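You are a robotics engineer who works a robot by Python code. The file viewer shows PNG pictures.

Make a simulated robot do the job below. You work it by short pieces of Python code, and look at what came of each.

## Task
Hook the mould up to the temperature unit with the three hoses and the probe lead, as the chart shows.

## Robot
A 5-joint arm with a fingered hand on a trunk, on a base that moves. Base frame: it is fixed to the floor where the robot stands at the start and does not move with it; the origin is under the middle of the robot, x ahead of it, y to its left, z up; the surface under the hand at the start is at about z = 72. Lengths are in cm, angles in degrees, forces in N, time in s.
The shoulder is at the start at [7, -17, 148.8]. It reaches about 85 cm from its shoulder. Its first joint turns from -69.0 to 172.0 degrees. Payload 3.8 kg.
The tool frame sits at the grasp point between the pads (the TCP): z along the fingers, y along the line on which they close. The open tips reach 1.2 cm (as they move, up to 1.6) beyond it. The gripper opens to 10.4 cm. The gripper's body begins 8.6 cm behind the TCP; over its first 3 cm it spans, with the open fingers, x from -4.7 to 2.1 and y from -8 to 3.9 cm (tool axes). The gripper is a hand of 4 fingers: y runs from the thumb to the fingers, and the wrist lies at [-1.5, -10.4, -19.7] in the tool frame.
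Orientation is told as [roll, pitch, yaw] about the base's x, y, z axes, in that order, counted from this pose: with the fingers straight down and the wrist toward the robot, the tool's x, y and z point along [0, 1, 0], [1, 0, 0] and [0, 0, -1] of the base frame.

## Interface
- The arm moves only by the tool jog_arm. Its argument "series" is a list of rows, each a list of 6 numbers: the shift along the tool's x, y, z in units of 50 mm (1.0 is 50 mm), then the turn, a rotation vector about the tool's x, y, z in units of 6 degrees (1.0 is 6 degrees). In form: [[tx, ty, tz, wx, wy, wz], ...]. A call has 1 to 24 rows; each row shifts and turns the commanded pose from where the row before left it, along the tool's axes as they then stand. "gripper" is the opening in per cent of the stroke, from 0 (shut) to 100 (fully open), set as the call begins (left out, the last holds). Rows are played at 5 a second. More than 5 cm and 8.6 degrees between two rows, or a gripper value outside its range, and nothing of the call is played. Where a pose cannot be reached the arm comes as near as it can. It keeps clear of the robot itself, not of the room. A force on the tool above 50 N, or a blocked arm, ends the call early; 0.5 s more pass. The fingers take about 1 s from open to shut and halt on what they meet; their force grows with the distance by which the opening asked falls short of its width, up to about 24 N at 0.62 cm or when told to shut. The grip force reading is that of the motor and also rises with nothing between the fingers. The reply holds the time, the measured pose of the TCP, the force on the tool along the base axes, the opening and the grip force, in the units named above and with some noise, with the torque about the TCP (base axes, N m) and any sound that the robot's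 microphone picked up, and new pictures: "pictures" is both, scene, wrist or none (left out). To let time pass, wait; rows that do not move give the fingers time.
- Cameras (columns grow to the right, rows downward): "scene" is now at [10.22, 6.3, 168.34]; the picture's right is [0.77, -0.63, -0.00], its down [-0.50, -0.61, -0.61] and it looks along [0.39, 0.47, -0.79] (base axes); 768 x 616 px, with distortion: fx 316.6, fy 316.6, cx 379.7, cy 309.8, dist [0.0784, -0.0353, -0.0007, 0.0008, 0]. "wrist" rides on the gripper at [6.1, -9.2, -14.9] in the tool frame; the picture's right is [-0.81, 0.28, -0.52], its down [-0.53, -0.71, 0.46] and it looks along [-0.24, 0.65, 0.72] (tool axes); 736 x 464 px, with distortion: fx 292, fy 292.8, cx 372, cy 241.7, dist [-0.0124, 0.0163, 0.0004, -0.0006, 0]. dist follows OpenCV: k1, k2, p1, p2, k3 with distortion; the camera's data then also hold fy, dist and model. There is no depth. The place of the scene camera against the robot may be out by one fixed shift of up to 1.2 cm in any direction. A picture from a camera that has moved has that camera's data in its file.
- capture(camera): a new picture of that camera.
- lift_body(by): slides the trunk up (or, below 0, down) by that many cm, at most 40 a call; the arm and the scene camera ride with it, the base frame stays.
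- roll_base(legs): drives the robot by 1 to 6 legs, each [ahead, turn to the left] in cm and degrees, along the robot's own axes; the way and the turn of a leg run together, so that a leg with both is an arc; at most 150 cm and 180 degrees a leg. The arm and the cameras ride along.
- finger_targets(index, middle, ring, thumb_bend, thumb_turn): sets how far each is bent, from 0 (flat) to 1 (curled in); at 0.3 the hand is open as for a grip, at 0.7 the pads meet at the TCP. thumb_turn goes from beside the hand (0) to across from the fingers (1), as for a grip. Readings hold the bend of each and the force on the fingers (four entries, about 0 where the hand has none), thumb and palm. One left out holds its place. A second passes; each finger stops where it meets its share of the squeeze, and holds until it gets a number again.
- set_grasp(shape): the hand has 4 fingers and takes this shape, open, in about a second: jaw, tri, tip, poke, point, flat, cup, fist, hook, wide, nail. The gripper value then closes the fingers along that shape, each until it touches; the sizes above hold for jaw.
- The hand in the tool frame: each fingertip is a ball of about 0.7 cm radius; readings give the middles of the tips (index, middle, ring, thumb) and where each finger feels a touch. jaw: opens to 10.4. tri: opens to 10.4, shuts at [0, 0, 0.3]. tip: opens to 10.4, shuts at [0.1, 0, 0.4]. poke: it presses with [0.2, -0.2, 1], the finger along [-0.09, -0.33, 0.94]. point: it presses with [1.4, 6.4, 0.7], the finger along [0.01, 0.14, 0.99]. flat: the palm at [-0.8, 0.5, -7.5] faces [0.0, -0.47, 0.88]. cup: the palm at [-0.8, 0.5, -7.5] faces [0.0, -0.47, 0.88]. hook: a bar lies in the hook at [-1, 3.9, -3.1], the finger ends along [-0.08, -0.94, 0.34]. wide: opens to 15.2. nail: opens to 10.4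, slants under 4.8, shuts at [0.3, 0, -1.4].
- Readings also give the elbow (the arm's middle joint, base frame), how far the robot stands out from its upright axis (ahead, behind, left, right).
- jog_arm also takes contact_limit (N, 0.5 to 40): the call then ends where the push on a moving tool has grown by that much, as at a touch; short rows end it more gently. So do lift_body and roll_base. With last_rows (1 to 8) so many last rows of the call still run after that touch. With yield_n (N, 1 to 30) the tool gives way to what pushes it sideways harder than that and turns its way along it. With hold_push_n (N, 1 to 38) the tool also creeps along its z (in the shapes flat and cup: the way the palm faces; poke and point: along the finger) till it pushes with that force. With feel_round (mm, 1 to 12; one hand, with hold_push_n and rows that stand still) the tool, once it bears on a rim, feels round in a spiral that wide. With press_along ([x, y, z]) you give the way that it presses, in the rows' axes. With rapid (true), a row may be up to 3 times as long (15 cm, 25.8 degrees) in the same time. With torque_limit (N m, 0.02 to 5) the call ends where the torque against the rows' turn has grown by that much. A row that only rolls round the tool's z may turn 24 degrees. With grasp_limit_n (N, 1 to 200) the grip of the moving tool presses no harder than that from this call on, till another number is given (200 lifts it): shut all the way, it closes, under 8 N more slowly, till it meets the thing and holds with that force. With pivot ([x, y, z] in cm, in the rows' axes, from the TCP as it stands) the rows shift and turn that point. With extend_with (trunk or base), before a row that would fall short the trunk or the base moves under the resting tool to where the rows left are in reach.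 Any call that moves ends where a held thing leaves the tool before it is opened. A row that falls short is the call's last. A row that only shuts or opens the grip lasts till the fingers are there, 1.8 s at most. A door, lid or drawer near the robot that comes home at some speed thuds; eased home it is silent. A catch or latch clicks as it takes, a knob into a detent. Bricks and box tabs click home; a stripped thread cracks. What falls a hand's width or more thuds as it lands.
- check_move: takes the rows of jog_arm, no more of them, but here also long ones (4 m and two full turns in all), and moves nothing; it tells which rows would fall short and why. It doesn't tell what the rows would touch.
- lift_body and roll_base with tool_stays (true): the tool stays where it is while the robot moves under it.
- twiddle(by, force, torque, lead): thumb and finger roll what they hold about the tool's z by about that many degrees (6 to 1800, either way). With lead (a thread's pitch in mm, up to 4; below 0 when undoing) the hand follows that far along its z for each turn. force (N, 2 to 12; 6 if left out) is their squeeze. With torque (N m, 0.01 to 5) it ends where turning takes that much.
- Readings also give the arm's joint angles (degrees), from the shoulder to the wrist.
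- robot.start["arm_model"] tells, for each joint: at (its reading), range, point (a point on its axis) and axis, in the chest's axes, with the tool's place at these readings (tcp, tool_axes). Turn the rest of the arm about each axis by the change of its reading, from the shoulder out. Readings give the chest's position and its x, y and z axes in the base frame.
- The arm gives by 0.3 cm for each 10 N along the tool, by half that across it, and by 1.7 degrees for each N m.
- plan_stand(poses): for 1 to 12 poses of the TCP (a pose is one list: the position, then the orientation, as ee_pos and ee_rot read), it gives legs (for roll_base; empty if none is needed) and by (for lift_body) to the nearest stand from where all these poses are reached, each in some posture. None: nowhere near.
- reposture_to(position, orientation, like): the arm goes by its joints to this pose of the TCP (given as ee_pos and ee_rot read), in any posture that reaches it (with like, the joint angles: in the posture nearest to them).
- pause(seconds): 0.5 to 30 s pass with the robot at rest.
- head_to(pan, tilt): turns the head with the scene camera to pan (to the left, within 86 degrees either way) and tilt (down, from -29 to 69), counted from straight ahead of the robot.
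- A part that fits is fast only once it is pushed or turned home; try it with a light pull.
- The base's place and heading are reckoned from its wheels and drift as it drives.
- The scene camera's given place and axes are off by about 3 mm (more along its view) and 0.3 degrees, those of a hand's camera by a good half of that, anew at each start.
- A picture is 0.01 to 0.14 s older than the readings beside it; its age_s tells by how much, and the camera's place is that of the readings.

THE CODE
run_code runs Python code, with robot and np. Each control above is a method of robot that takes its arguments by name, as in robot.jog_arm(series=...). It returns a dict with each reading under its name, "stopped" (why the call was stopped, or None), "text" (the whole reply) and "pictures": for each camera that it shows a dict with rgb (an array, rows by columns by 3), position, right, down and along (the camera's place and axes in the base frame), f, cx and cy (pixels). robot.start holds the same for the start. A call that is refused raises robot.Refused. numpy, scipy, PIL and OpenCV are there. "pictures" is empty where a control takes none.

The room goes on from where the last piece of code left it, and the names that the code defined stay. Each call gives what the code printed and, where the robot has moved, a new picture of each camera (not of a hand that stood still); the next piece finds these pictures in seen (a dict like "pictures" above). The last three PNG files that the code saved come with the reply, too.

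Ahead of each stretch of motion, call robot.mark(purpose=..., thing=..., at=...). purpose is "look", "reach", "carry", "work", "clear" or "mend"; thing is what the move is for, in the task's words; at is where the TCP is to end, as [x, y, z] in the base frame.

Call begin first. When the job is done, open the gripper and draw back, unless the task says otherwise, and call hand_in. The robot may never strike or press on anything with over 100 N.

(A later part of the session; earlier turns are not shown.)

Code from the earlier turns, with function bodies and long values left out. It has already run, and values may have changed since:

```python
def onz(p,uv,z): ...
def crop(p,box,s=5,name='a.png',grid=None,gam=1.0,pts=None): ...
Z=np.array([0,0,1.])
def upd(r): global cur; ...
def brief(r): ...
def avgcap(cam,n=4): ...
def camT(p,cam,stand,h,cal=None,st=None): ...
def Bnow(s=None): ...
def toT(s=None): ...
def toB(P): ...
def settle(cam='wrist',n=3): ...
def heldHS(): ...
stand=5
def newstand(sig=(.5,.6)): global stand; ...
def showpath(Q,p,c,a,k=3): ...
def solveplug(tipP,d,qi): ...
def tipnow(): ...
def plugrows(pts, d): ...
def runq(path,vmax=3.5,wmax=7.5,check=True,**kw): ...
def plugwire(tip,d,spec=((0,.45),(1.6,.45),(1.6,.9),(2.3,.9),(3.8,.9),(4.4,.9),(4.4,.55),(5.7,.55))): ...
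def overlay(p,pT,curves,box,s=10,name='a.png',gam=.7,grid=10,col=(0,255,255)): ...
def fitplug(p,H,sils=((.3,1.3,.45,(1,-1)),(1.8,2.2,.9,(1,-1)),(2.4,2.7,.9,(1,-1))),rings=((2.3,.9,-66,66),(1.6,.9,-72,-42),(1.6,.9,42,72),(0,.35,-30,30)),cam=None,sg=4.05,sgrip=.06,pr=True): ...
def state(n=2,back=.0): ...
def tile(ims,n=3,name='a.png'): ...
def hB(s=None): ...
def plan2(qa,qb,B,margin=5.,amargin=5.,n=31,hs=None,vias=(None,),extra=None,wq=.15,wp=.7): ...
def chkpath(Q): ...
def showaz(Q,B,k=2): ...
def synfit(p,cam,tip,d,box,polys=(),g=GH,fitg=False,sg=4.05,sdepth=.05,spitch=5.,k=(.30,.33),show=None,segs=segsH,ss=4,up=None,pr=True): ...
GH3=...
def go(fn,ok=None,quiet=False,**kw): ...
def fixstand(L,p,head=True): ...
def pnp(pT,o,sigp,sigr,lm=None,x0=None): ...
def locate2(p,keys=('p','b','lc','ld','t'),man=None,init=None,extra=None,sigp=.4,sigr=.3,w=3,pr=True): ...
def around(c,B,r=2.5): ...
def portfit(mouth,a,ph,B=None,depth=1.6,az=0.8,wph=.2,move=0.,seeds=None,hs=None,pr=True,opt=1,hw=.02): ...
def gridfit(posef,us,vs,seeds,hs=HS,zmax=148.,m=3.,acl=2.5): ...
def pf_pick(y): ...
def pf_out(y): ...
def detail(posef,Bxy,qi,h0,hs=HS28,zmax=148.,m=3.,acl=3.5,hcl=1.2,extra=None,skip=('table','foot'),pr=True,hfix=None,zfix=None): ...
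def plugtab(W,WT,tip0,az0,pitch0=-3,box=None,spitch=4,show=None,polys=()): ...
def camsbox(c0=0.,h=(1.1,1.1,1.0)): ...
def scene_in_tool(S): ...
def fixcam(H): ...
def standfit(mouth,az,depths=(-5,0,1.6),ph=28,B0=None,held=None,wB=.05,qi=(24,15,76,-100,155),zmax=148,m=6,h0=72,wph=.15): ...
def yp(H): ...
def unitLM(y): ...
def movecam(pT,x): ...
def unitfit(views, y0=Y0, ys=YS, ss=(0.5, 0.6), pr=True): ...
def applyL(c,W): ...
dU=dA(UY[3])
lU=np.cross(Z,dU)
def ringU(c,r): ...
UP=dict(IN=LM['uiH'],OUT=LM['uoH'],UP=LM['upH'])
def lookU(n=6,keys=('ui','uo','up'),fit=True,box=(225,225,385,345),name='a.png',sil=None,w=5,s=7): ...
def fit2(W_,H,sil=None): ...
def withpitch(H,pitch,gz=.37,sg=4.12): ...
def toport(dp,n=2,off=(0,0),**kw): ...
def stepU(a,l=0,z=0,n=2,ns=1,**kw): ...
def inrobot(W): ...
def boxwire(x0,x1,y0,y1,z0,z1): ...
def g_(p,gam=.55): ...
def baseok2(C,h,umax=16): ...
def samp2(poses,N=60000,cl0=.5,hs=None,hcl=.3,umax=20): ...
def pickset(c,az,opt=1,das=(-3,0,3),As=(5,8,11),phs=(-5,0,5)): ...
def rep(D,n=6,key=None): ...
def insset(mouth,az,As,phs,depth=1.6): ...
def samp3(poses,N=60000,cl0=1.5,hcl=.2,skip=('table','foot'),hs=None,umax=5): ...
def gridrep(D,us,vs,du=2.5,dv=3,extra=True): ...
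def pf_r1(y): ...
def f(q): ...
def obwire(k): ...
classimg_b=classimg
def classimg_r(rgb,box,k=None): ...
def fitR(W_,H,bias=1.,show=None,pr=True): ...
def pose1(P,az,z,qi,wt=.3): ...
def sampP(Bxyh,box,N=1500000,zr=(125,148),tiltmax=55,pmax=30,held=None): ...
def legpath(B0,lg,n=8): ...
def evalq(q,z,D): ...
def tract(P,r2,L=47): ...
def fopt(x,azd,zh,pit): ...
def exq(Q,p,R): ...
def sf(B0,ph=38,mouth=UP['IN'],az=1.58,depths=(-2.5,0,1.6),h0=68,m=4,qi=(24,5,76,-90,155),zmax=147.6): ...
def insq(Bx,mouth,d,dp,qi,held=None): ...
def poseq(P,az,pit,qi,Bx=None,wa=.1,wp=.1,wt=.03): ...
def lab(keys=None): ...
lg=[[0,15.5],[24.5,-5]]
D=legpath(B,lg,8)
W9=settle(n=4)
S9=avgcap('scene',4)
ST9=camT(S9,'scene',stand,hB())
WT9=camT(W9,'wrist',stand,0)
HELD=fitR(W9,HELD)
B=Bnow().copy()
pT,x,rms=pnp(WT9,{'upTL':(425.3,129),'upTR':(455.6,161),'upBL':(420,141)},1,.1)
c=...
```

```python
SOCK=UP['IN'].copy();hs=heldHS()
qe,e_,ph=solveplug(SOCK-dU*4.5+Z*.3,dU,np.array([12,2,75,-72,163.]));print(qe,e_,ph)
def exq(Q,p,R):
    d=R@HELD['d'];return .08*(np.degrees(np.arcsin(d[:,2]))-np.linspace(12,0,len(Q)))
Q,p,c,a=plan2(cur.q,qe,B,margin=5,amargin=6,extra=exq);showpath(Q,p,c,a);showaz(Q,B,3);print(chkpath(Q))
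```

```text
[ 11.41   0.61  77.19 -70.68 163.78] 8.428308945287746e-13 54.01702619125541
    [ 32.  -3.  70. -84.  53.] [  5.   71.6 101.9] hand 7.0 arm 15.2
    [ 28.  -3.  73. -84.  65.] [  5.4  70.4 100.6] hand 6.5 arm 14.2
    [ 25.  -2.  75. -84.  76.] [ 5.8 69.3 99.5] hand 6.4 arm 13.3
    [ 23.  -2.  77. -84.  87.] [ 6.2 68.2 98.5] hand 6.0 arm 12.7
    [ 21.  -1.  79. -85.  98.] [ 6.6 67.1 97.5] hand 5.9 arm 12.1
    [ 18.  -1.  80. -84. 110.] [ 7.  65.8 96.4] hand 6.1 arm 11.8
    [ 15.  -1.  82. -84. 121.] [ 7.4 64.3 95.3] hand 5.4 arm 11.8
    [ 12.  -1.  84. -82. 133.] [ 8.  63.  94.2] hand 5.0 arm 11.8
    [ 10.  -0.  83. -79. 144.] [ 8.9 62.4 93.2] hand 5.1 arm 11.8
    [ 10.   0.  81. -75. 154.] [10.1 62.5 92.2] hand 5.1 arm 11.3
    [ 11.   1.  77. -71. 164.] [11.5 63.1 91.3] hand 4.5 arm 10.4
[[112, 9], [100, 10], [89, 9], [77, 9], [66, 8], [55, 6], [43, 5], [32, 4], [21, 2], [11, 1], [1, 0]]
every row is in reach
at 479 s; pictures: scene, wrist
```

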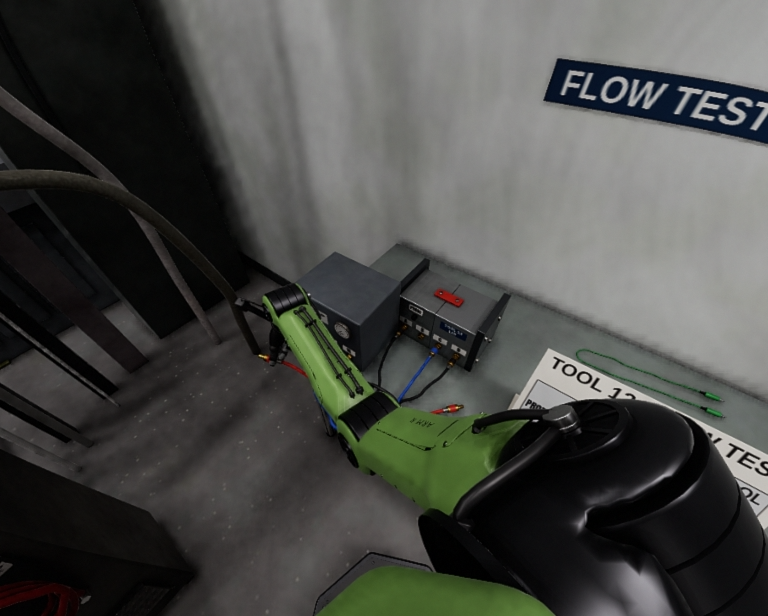

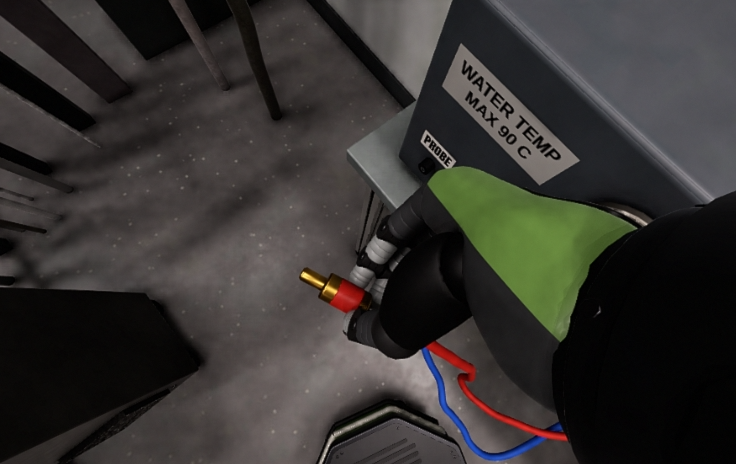

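```python
Q[0]=cur.q
r=runq(Q,vmax=3,wmax=7)
W9=settle(n=5);fitR(W9,HELD);WT9=camT(W9,'wrist',stand,0)
overlay(W9,WT9,lab(['ui','uo','up'])+[ringU(SOCK,.5)],(120,130,420,430),4,'a.png',.7,20)
S9=avgcap('scene',4);crop(S9,(260,280,500,480),5,'b.png',20,.8)
```

```text
rows 17
stopped None; time_s 482.7; ee_pos [-1.86, 63.78, 91.43]; ee_rot [9.2, 53.7, -73.7]; force [1.0, -0.9, -0.3]; torque [-0.01, 0.01, 0.02]
finger_gap 1.18; gripper_force 10.2; finger forces [3.8, 5.8, 0.1, 0.0, 8.8, 0.0]
fingertips [[0.82, 1.21, 0.26], [-0.86, 0.91, 0.36], [-2.45, -0.38, -6.51], [-0.05, -1.57, 0.18]]
joint angles [11.6, 0.6, 0.0, 77.1, 0.0, -70.9, 163.8]; chest position [-26.05, 10.76, 147.52]; 
  >> touch: [[0.75, 0.71, 0.41], [-0.79, 0.45, 0.42], -, [-0.1, -0.98, 0.38]]
  >> joints allow a turn about the tool's z of: [0.0, 0.0]
q err [ 0.19 -0.01 -0.09 -0.22  0.02]
  fitR yaw -1.4 pitch 6.7 [ 4.08 -0.3   0.85]
at 483 s; pictures: scene, wrist, a.png, b.png
```

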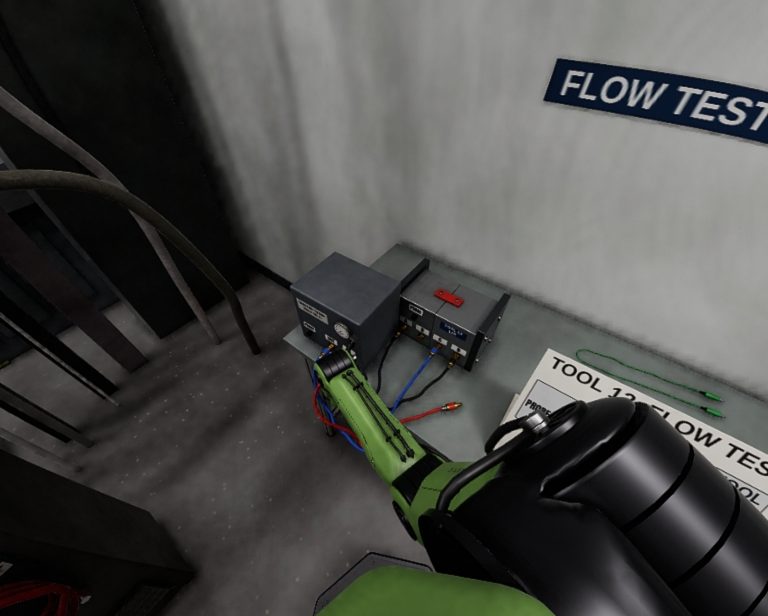

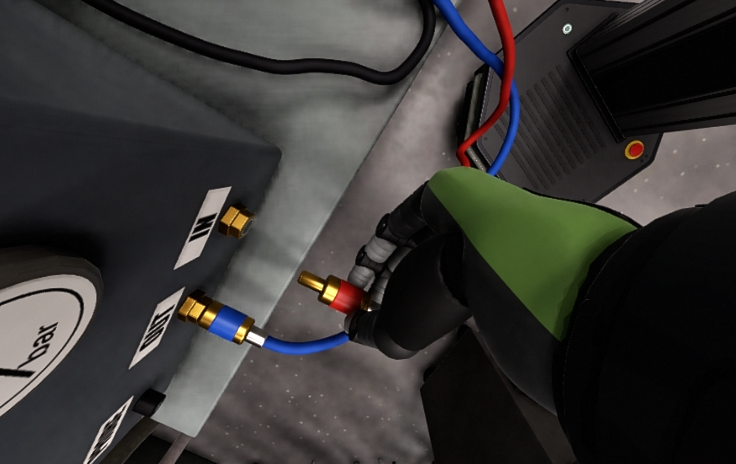

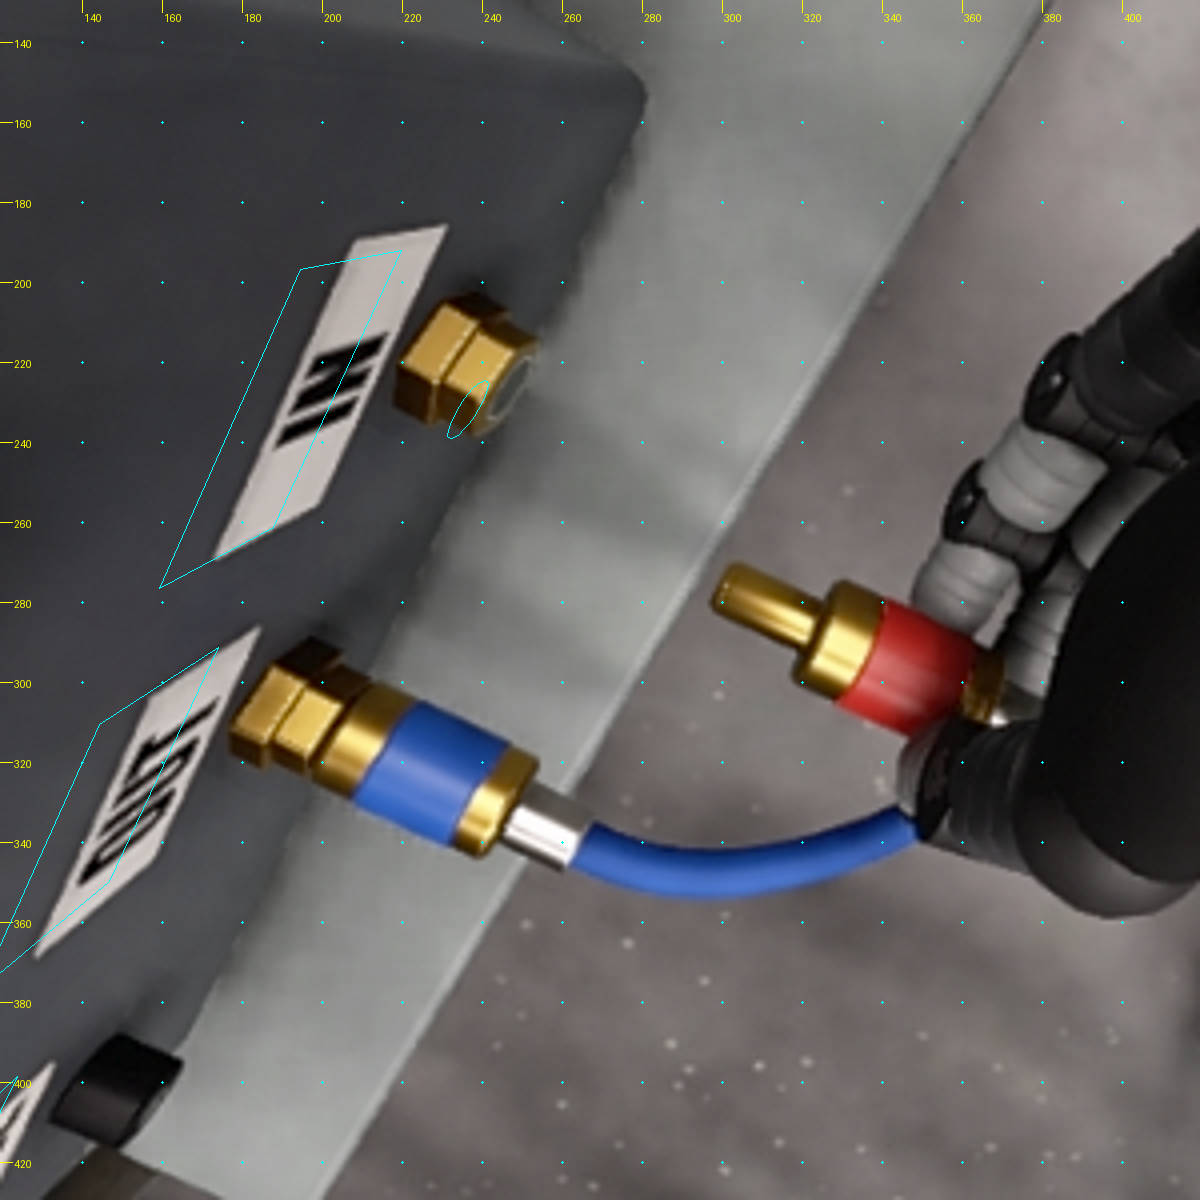

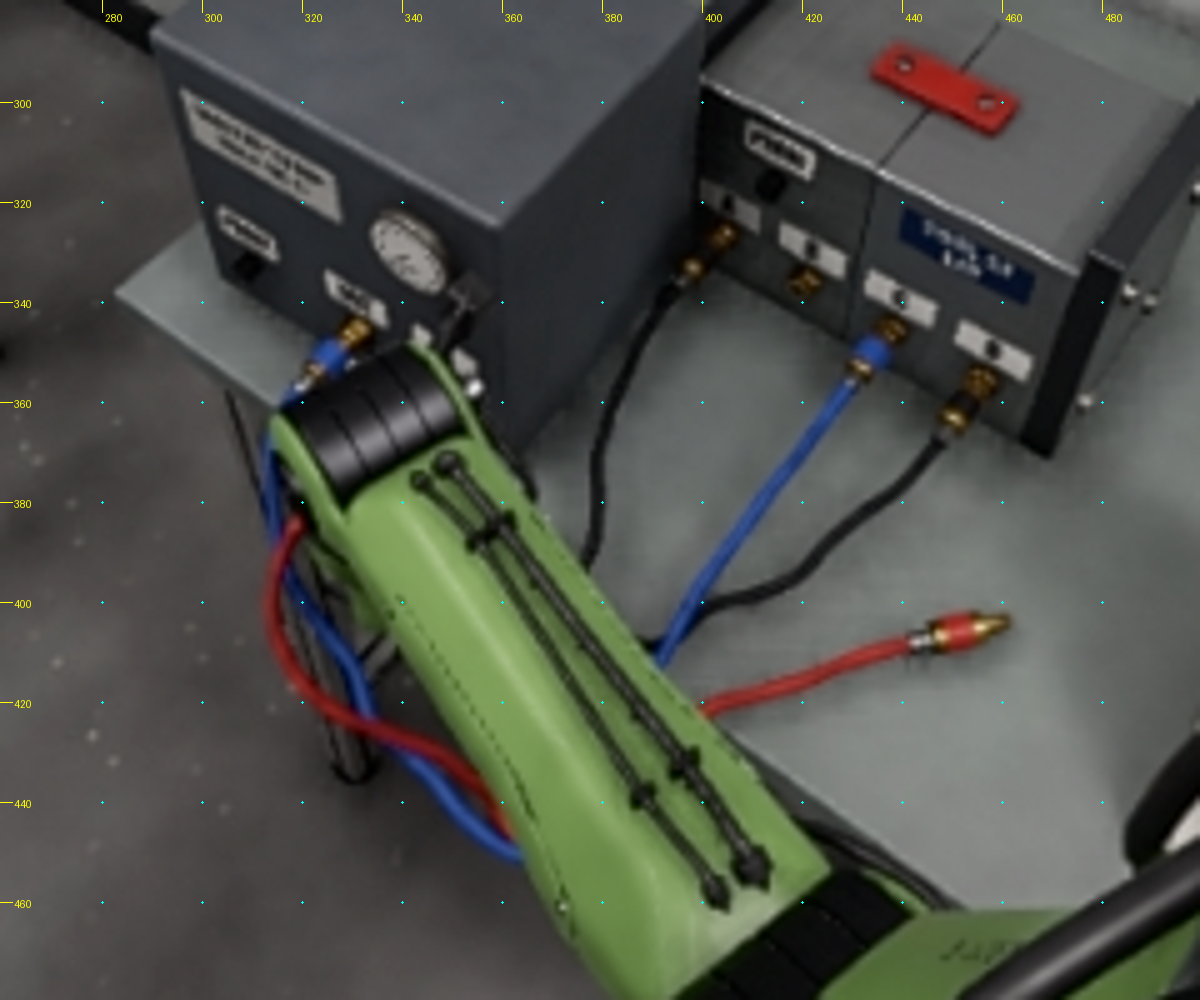

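```python
man={'uiTL':(173,269),'uiTR':(208,189.5),'uiBR':(231.5,185.7),'uiBL':(199,256),'uoTL':(128,369),'uoBR':(184.5,286)}
L=locate2(W9,('ui','uo','up'),man=man,sigp=1.5,sigr=.5);fixstand(L,W9,True)
sh=[];HELD=fitR(W9,HELD,show=sh);H2,ang,uv=fit2(W9,HELD);print('fitplug',yp(H2),H2['tip'].round(2))
t,d=tipnow();e=t-SOCK;print('tip',np.array([e@dU,e@lU,e[2]]).round(2),'yaw %.1f pitch %.1f'%(np.degrees(d@lU),np.degrees(d[2])))
# the blue plug in OUT as a check of both fits
classimg=classimg_b
tb_=UP['OUT']+dU*1.6
tt,dd,_=synfit(W9,L,tb_,dU,(196,292,275,352),[[(190,280),(213,296),(212,302),(197,322),(190,322)]],g=GH3,sg=3,sdepth=.3,spitch=20)
print('syn on OUT plug: yaw %.1f pitch %.1f'%(np.degrees(dd@lU),np.degrees(dd[2])),(tt-tb_).round(2))
classimg=classimg_r
Hb=dict(tip=tb_,d=dU,opt=1)
for i in range(3): Hb=fitplug(W9,Hb,cam=L,sils=((1.8,2.2,.87,(1,-1)),(2.5,3.7,.92,(1,-1))),rings=((2.3,.9,-60,60),(3.9,.9,-60,60)),sg=3,pr=False)
print('fitplug on OUT plug: yaw %.1f pitch %.1f'%(np.degrees(Hb['d']@lU),np.degrees(Hb['d'][2])),(Hb['tip']-tb_).round(2))
overlay(W9,L,lab(['ui','uo','up'])+[ringU(SOCK,.5)]+plugwire(t,d)+plugwire(tb_,dU)+[np.array([SOCK,SOCK-9*dU])],(120,170,400,380),5,'a.png',.7,20);tile(sh,3,'b.png')
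```

```text
locate 11 shift [ 0.33  0.61  0.17 -0.13  0.09 -0.18] rms 0.11 TCP [11.81 63.79 91.48]
stand moved [0.18 0.7  0.16] turn -0.18
  fitR yaw -1.4 pitch 6.7 [ 4.08 -0.3   0.85]
fitplug yaw 0.1 pitch 10.4 [ 4.01 -0.16  1.13]
tip [-4.22  0.82  0.76] yaw 1.7 pitch 2.4
x [-0.11  0.   -0.46  0.73 -3.17] +- [0.01 0.   0.04 0.14 0.61] g  cost 682 tip [21.43 69.97 91.35] d [1.   0.   0.05]
syn on OUT plug: yaw -1.4 pitch 2.9 [-0.17 -0.35  0.52]
fitplug on OUT plug: yaw -0.8 pitch 1.7 [-0.14 -0.09  0.12]
at 483 s; pictures: a.png
```

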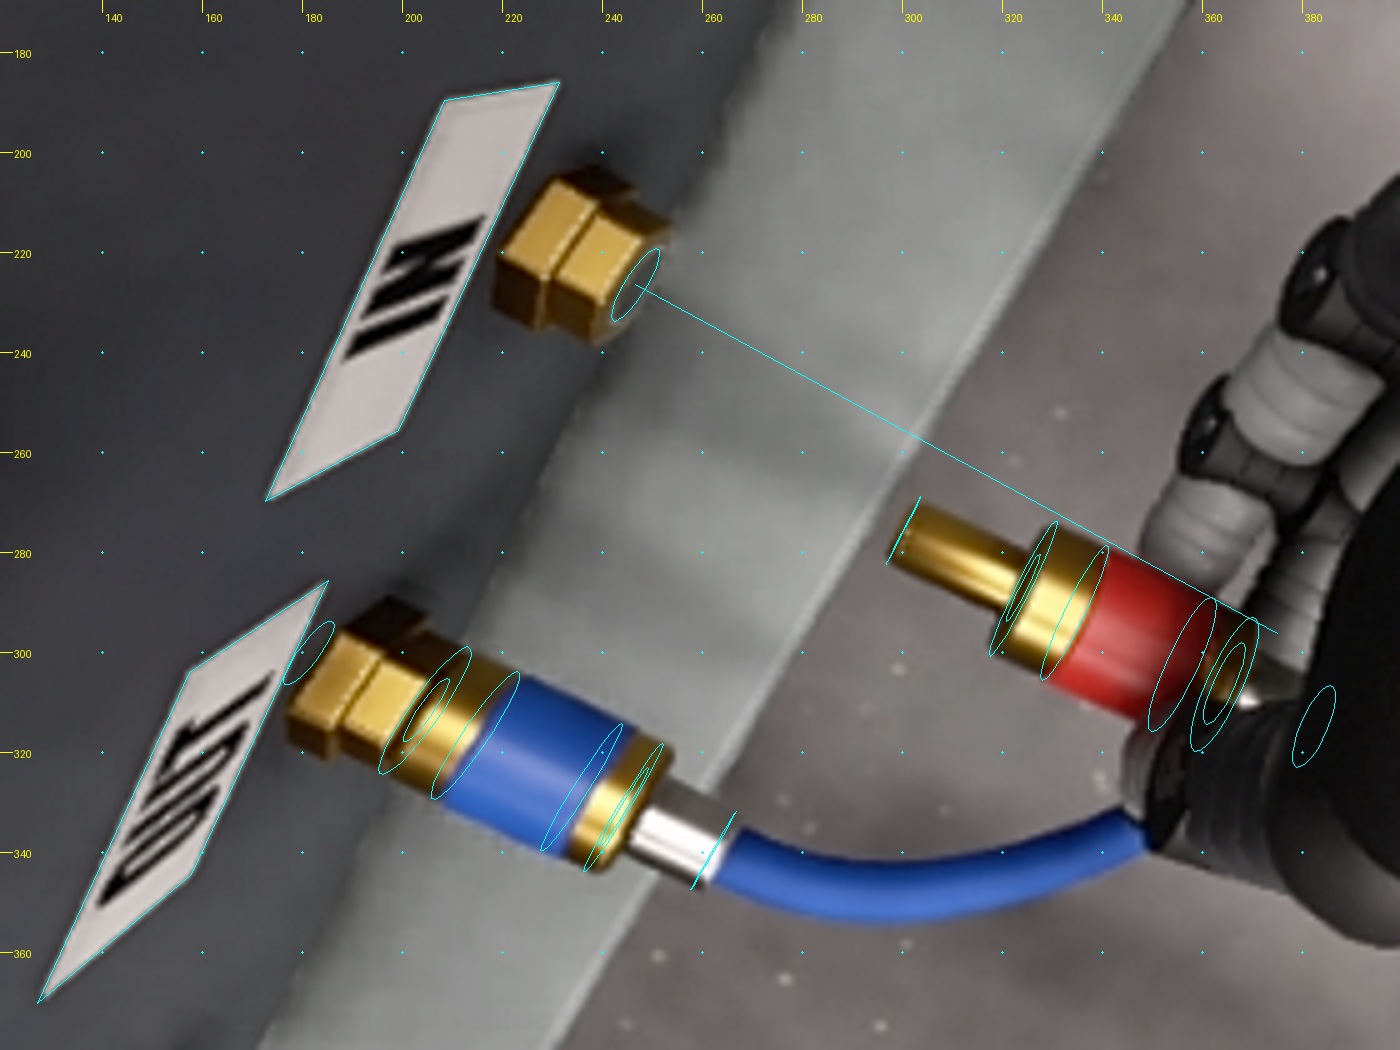

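```python
r=toport(-2.0,n=3,grasp_limit_n=12)
def lookR(keys=('ui','uo','up'),n=6,box=(225,215,385,335),name='a.png',upd_=True,s=7,w=5):
    global HELD
    W=settle(n=n);L=locate2(W,keys,sigp=.15,sigr=.12,w=w,pr=True);fixstand(L,W,False)
    H=fitR(W,HELD);H2,ang,uv=fit2(W,H);print('  fitplug',yp(H2),'img angle %.1f'%ang,uv.round(1).tolist())
    if upd_: HELD=H
    t,d=tipnow();e=t-SOCK;print('  seen: tip',np.array([e@dU,e@lU,e[2]]).round(2),'yaw %.1f pitch %.1f'%(np.degrees(d@lU),np.degrees(d[2])),'n',len(L['obs']))
    overlay(W,L,plugwire(t,d)[:3]+[np.array([SOCK,SOCK-6*dU]),ringU(SOCK,.5)],box,s,name,.65,10);return W,L
W,L=lookR();brief(r)
```

```text
locate 8 shift [ 0.01 -0.11  0.03  0.17 -0.02  0.05] rms 0.48 TCP [14.12 63.21 90.79]
stand moved [ 0.01 -0.06  0.04] turn 0.00
  fitR yaw -0.6 pitch 7.8 [ 4.05 -0.22  0.93]
  fitplug yaw 2.1 pitch 13.3 img angle 25.4 [[302.0, 276.1], [359.9, 303.6]]
  seen: tip [-1.93  0.04 -0.27] yaw 0.3 pitch -1.1 n 8
stopped None; time_s 484.1; ee_pos [0.54, 63.59, 90.76]; ee_rot [5.8, 43.7, -78.2]; force [0.4, -0.8, -0.8]; torque [0.03, 0.0, 0.01]
finger_gap 1.12; gripper_force 12.2; finger forces [4.6, 6.2, 0.1, 0.1, 10.4, 0.1]
fingertips [[0.87, 1.18, 0.35], [-0.86, 0.91, 0.36], [-2.45, -0.38, -6.51], [-0.13, -1.53, 0.23]]
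joint angles [18.6, 2.4, 0.0, 69.1, 0.0, -80.2, 164.9]; chest position [-26.05, 10.78, 147.52]; 
  >> touch: [[0.84, 0.69, 0.48], [-0.89, 0.51, 0.32], -, [-0.05, -1.04, 0.38]]
  >> joints allow a turn about the tool's z of: [0.0, 0.0]
at 484 s; pictures: scene, wrist, a.png
```

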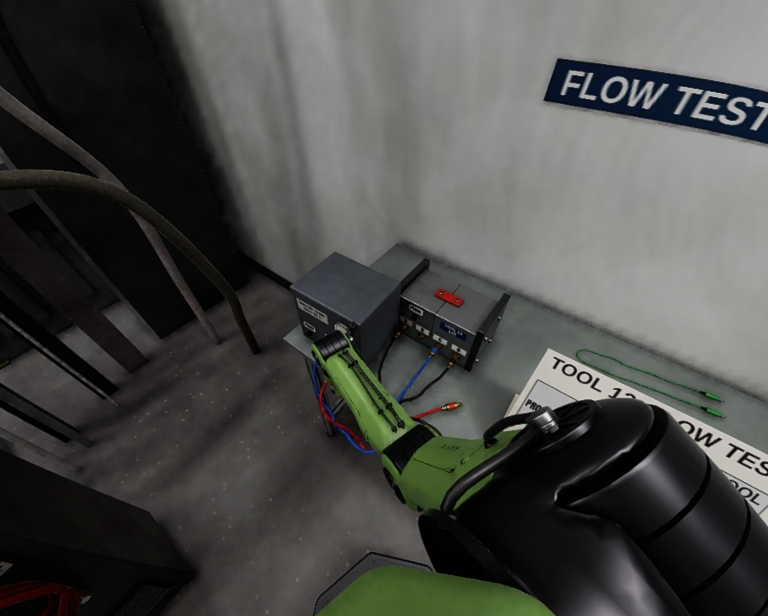

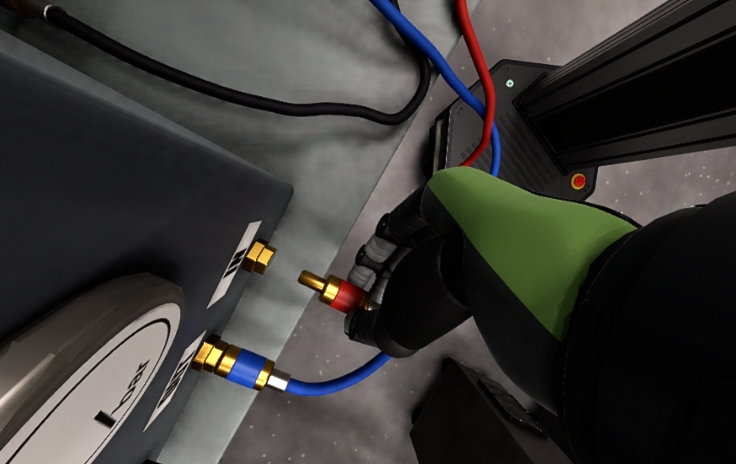

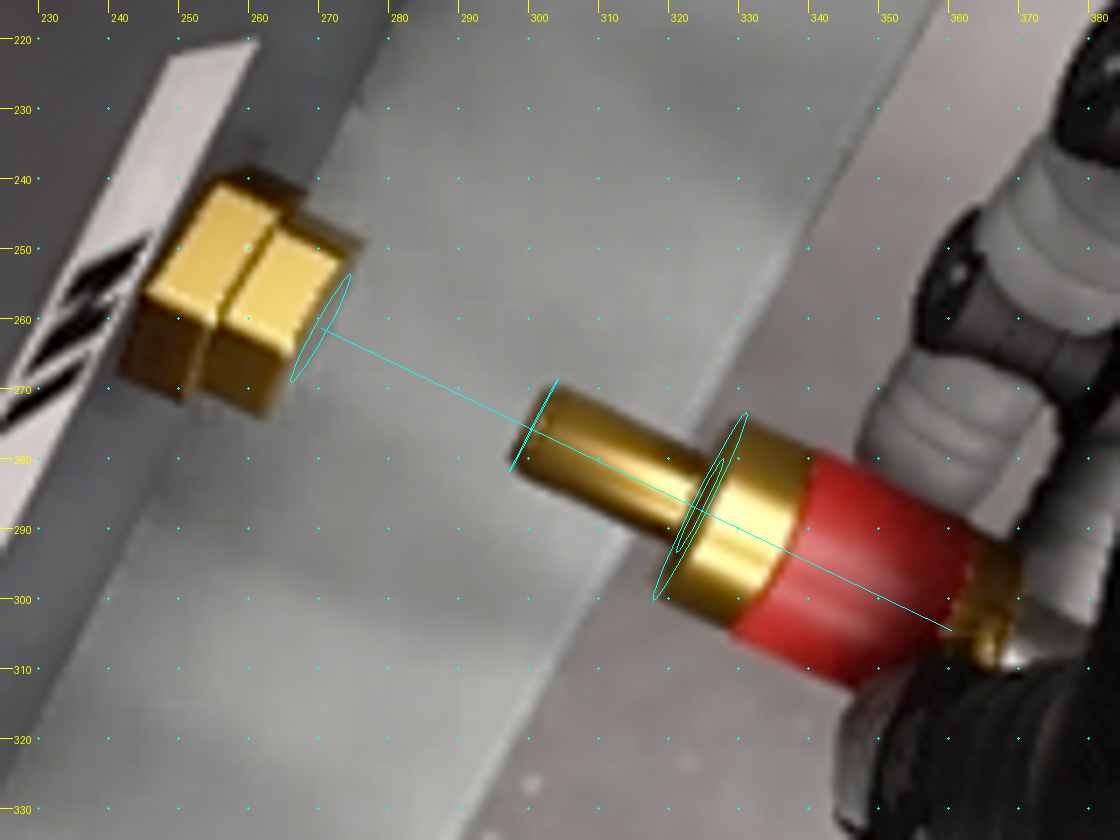

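```python
robot.mark(purpose='work',thing='red hose, first plug into IN',at=toB(SOCK-dU*2.5).round(1).tolist())
r=toport(-.45,n=3,grasp_limit_n=14);brief(r)
W,L=lookR(keys=('ui','uo'),box=(255,235,385,335),s=8)
```

```text
stopped None; time_s 485.3; ee_pos [1.96, 64.04, 91.11]; ee_rot [7.2, 43.4, -77.4]; force [-0.4, 0.1, -1.2]; torque [0.01, 0.02, 0.02]
finger_gap 1.07; gripper_force 13.8; finger forces [5.6, 7.5, 0.0, 0.1, 12.1, 0.0]
fingertips [[0.85, 1.13, 0.36], [-0.82, 0.95, 0.39], [-2.45, -0.38, -6.51], [-0.01, -1.46, 0.32]]
joint angles [19.6, 3.5, 0.0, 67.9, 0.0, -79.8, 164.7]; chest position [-26.05, 10.79, 147.52]; 
  >> touch: [[0.78, 0.71, 0.45], [-0.88, 0.48, 0.41], -, [-0.03, -1.05, 0.36]]
  >> joints allow a turn about the tool's z of: [0.0, 0.0]
locate 5 shift [ 0.06 -0.05  0.15  0.54 -0.04 -0.02] rms 1.08 TCP [15.57 63.36 91.26]
stand moved [0.08 0.11 0.19] turn 0.00
  fitR yaw 0.1 pitch 8.4 [ 4.09 -0.17  0.97]
  fitplug yaw 2.9 pitch 13.9 img angle 25.8 [[301.8, 275.4], [359.4, 303.3]]
  seen: tip [-0.43  0.11  0.23] yaw -0.2 pitch -0.9 n 5
at 485 s; pictures: scene, wrist, a.png
```

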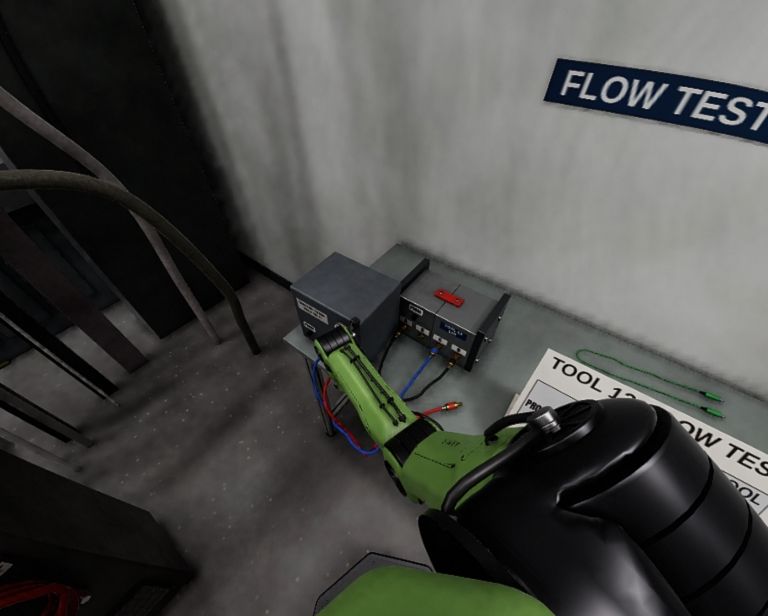

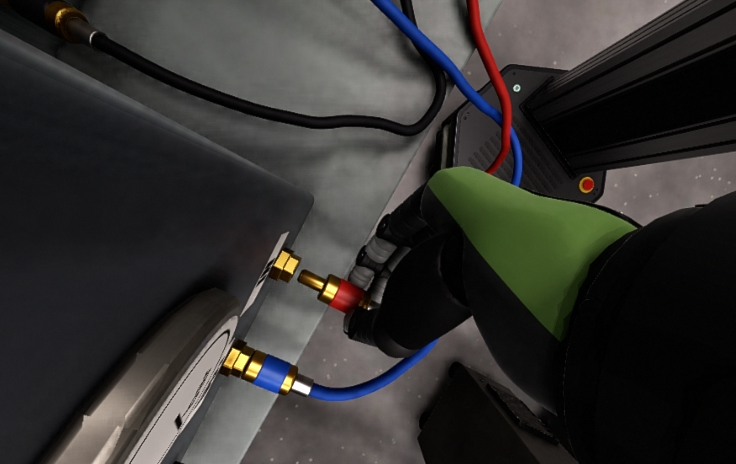

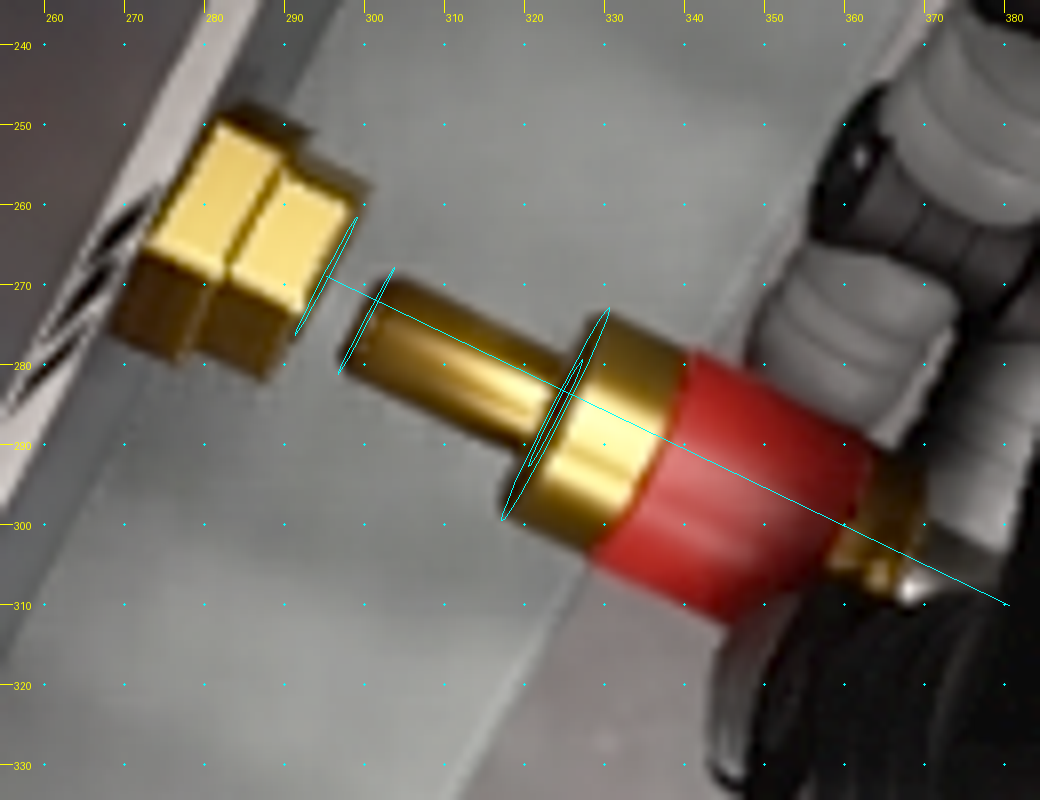

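```python
Pref,Rref=toT();Pref=Pref-[0,0,.19]
F,M=stepU(.65,l=-.13,contact_limit=4)
W=settle(n=4);crop(W,(255,235,385,335),8,'a.png',10,.65)
```

```text
F [-3.2  0.   0.3] M [ 0.01  0.05 -0.05] dTCP [ 0.34 -0.39 -0.11] rot [-1.8  0.  -0.2] 
   tips [[0.78, 1.12, 0.45], [-0.82, 0.95, 0.39], [-0.08, -1.45, 0.26]] ff [ 5.2  8.5  0.1  0.1 12.8  0. ] touch [[0.82, 0.69, 0.32], [-0.69, 0.51, 0.37], None, [-0.05, -1.02, 0.41]]
at 487 s; pictures: scene, wrist, a.png
```

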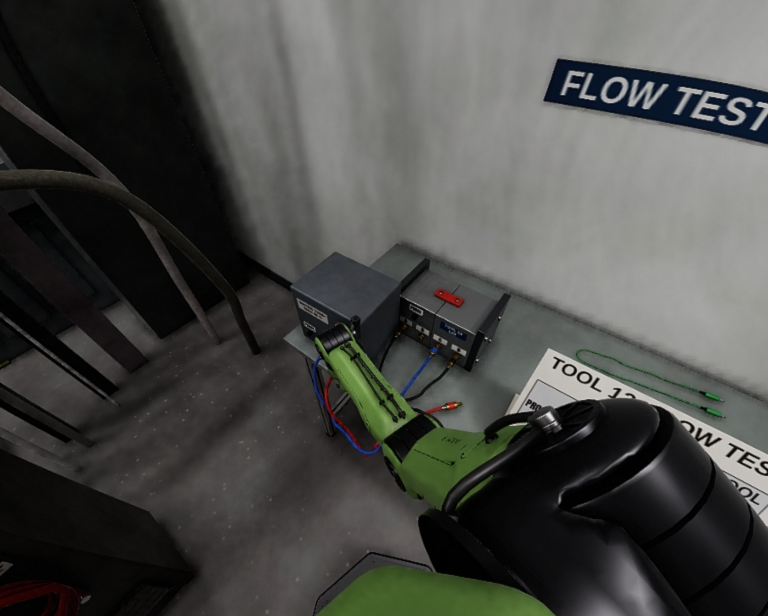

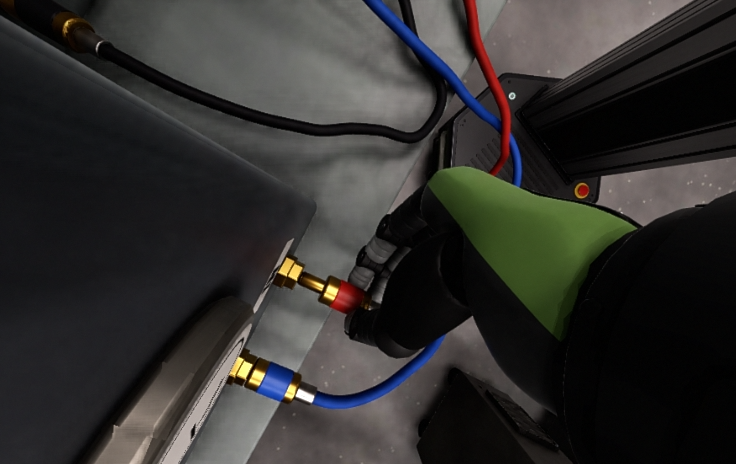

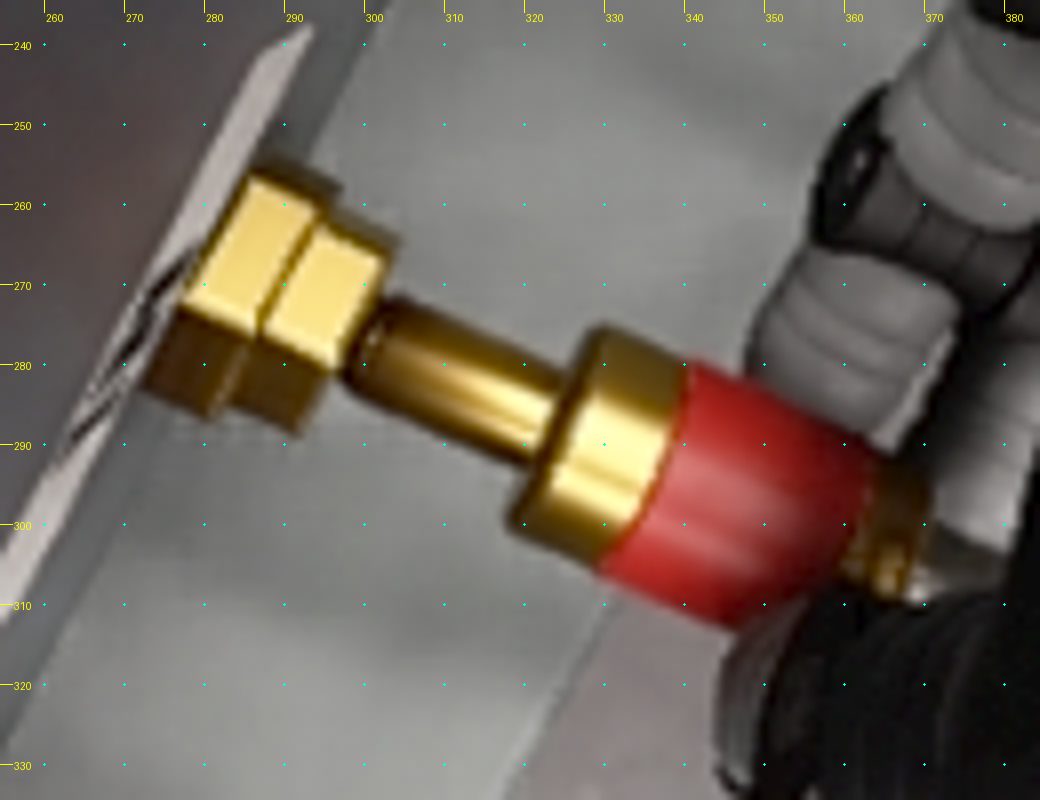

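```python
F,M=state(4)
H=fitR(W,HELD);H2,ang,uv=fit2(W,H);print('  fitplug',yp(H2),'img angle %.1f'%ang,uv.round(1).tolist())
Pn,Rn=toT();t=Pn+Rn@H['tip'];e=t-SOCK;print(Pn,np.array([e@dU,e@lU,e[2]]).round(2),Rn@H['d'])
```

```text
F [-3.3  0.3 -0.2] M [ 0.  0. -0.] dTCP [ 0.37 -0.37 -0.12] rot [-1.8  0.  -0.1] 
   tips [[0.76, 1.06, 0.34], [-0.88, 0.95, 0.39], [-0.08, -1.45, 0.26]] ff [ 5.4  8.2  0.   0.  12.8  0. ] touch [[0.82, 0.75, 0.35], [-0.95, 0.37, 0.41], None, [-0.1, -1.04, 0.44]]
  fitR yaw -1.6 pitch 8.5 [ 4.02 -0.3   0.98]
  fitplug yaw 0.1 pitch 12.6 img angle 23.9 [[301.2, 277.6], [360.0, 303.7]]
[16.02 63.05 90.93] [-0.05 -0.1  -0.05] [1.   0.05 0.  ]
at 489 s; pictures: scene, wrist
```

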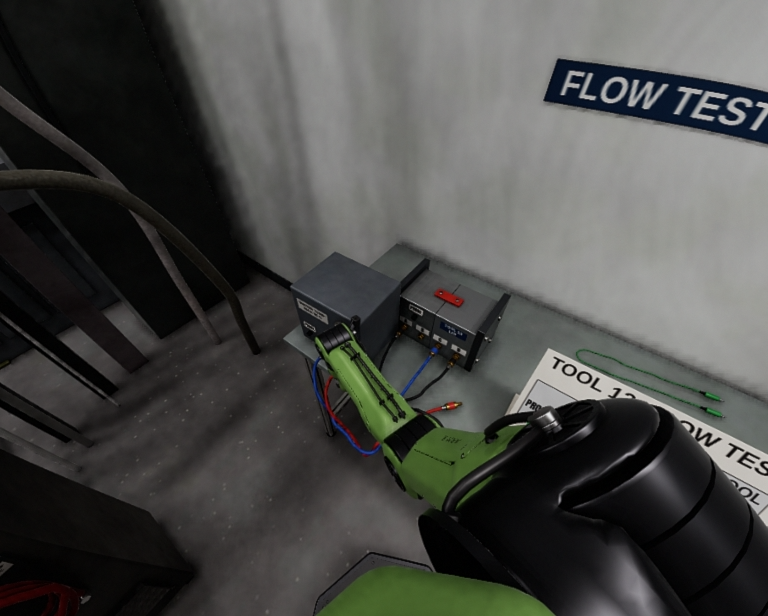

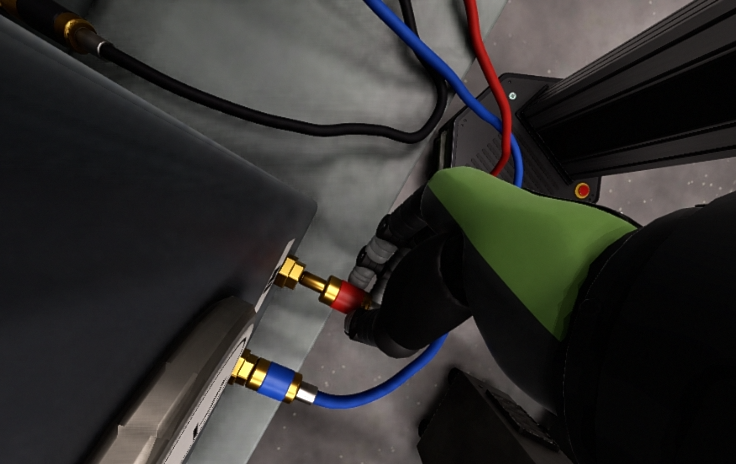

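```python
HELD=H
t0,d0=tipnow()
rows=plugrows([t0-dU*.25+Z*.08,t0-dU*.2+Z*.22,t0+dU*.1+Z*.22,t0+dU*.35+Z*.22],dU)[0]
r=go('jog_arm',series=rows,contact_limit=4,quiet=True,ok='');F,M=state(2)
W=settle(n=4);crop(W,(255,235,385,335),8,'a.png',10,.65);fitR(W,HELD);t,d=tipnow();e=t-SOCK;print(np.array([e@dU,e@lU,e[2]]).round(2),d)
```

```text
[jog_arm] stopped stopped in row 4: the force on the tool changed by as much as was asked; the commanded pose now lies on the row's line, as far along as the tool got; time_s 490.2; ee_pos [2.31, 63.92, 91.24]; ee_rot [7.0, 42.0, -78.5]; force [-2.5, -0.7, 0.2]; torque [-0.01, 0.01, 0.03]
finger_gap 1.04; gripper_force 13.3; finger forces [6.2, 7.1, 0.0, 0.0, 12.4, 0.0]
fingertips [[0.81, 1.2, 0.38], [-1.01, 0.78, 0.39], [-2.45, -0.38, -6.51], [-0.01, -1.48, 0.36]]
joint angles [20.6, 3.9, 0.0, 67.0, 0.0, -81.2, 165.3]; chest position [-26.06, 10.78, 147.36]; 
  >> touch: [[0.84, 0.76, 0.53], [-0.99, 0.4, 0.4], -, [-0.09, -1.01, 0.39]]
  >> joints allow a turn about the tool's z of: [0.0, 0.0]
  >> stopped in row 4: the force on the tool changed by as much as was asked; the commanded pose now lies on the row's line, as far along as the tool got
F [-3.  -0.6  0.1] M [ 0.02 -0.    0.01] dTCP [ 0.32 -0.23  0.18] rot [-1.8  0.2 -1.1] 
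   tips [[0.81, 1.2, 0.38], [-1.01, 0.78, 0.39], [-0.01, -1.48, 0.36]] ff [ 6.1  7.2  0.   0.  12.4  0. ] touch [[0.83, 0.68, 0.51], [-1.01, 0.42, 0.43], None, [-0.13, -1.04, 0.46]]
  fitR yaw 2.1 pitch 8.9 [ 4.   -0.08  1.01]
[0.07 0.02 0.2 ] [ 1.    0.03 -0.  ]
at 491 s; pictures: scene, wrist, a.png
```

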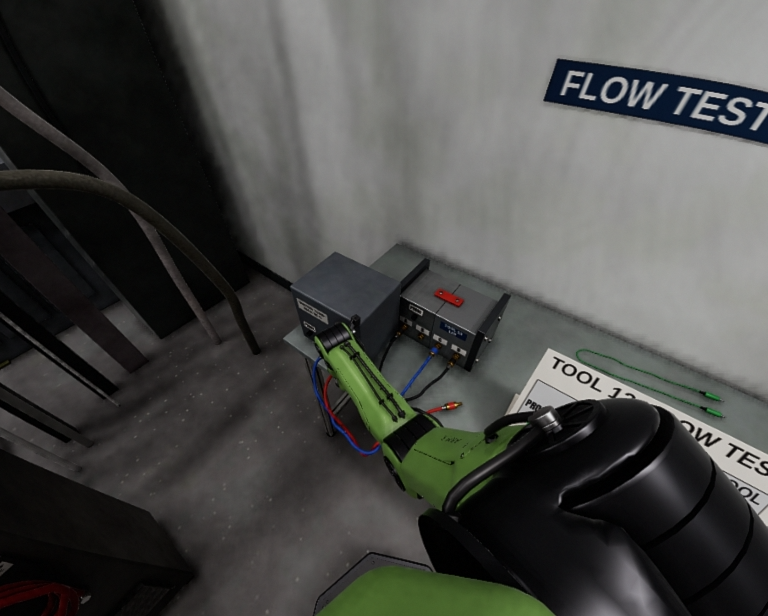

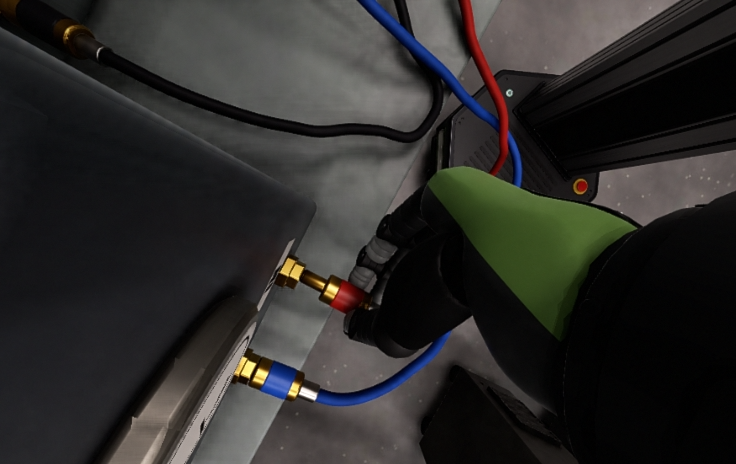

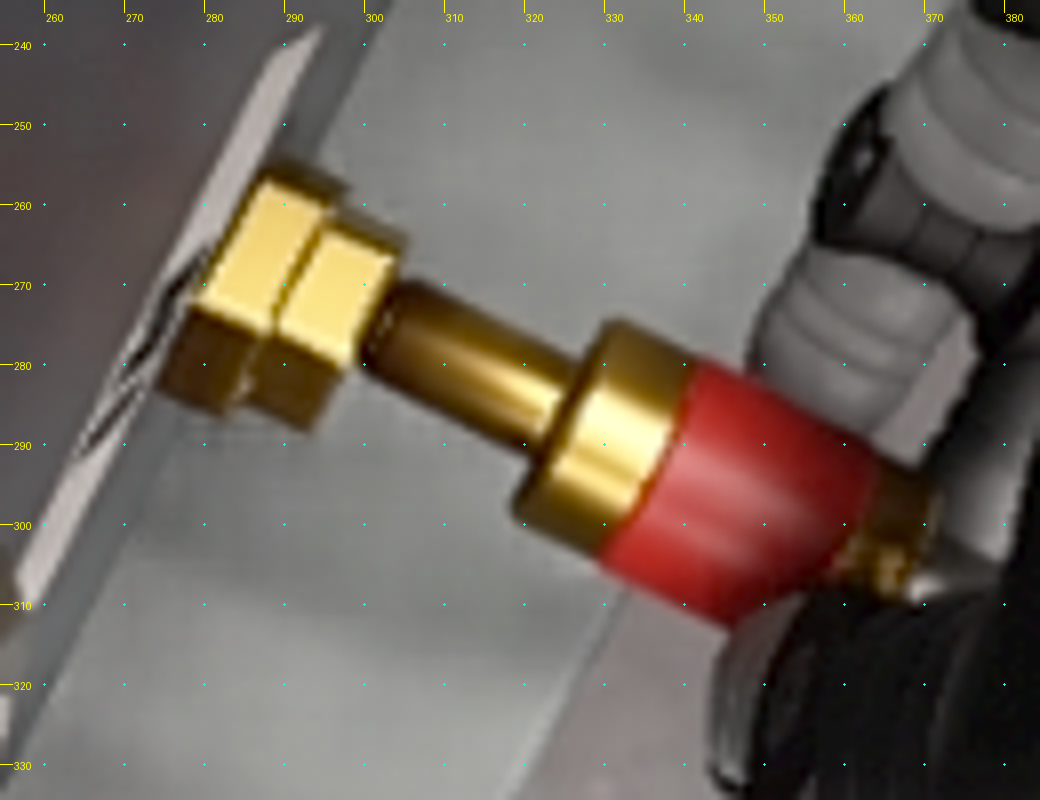

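```python
t0,d0=tipnow()
rows=plugrows([t0-dU*.25+lU*.03,t0-dU*.5+lU*.1-Z*.07],d0)[0]
r=go('jog_arm',series=rows,quiet=True);brief(r)
W=settle(n=6);H=fitR(W,HELD);H2,ang,uv=fit2(W,H);print('  fitplug',yp(H2),'img angle %.1f'%ang,uv.round(1).tolist());HELD=H
t,d=tipnow();e=t-SOCK;print(np.array([e@dU,e@lU,e[2]]).round(2),d)
WT=camT(W,'wrist',stand,0)
overlay(W,WT,[np.array([SOCK+2*dU,SOCK-6*dU]),ringU(SOCK,.5),ringU(SOCK,.9)],(265,240,345,310),14,'a.png',.65,10)
```

```text
stopped None; time_s 492.1; ee_pos [2.03, 63.95, 91.24]; ee_rot [7.1, 43.4, -78.8]; force [-0.4, 1.0, -1.6]; torque [0.02, 0.01, -0.02]
finger_gap 0.99; gripper_force 14.0; finger forces [6.1, 6.6, 0.0, 0.0, 12.0, 0.0]
fingertips [[0.81, 1.2, 0.38], [-1.01, 0.78, 0.39], [-2.45, -0.38, -6.51], [-0.01, -1.48, 0.36]]
joint angles [19.6, 3.6, 0.0, 68.2, 0.0, -80.2, 165.9]; chest position [-25.94, 10.71, 147.35]; 
  >> touch: [[0.78, 0.65, 0.48], [-0.97, 0.3, 0.4], -, [0.04, -0.92, 0.4]]
  >> joints allow a turn about the tool's z of: [0.0, 0.0]
  fitR yaw 3.4 pitch 10.6 [4.01 0.01 1.13]
  fitplug yaw 4.7 pitch 13.8 img angle 27.5 [[302.6, 274.5], [359.2, 304.0]]
[-0.45 -0.12 -0.1 ] [ 1.   -0.01 -0.09]
at 492 s; pictures: scene, wrist, a.png
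```

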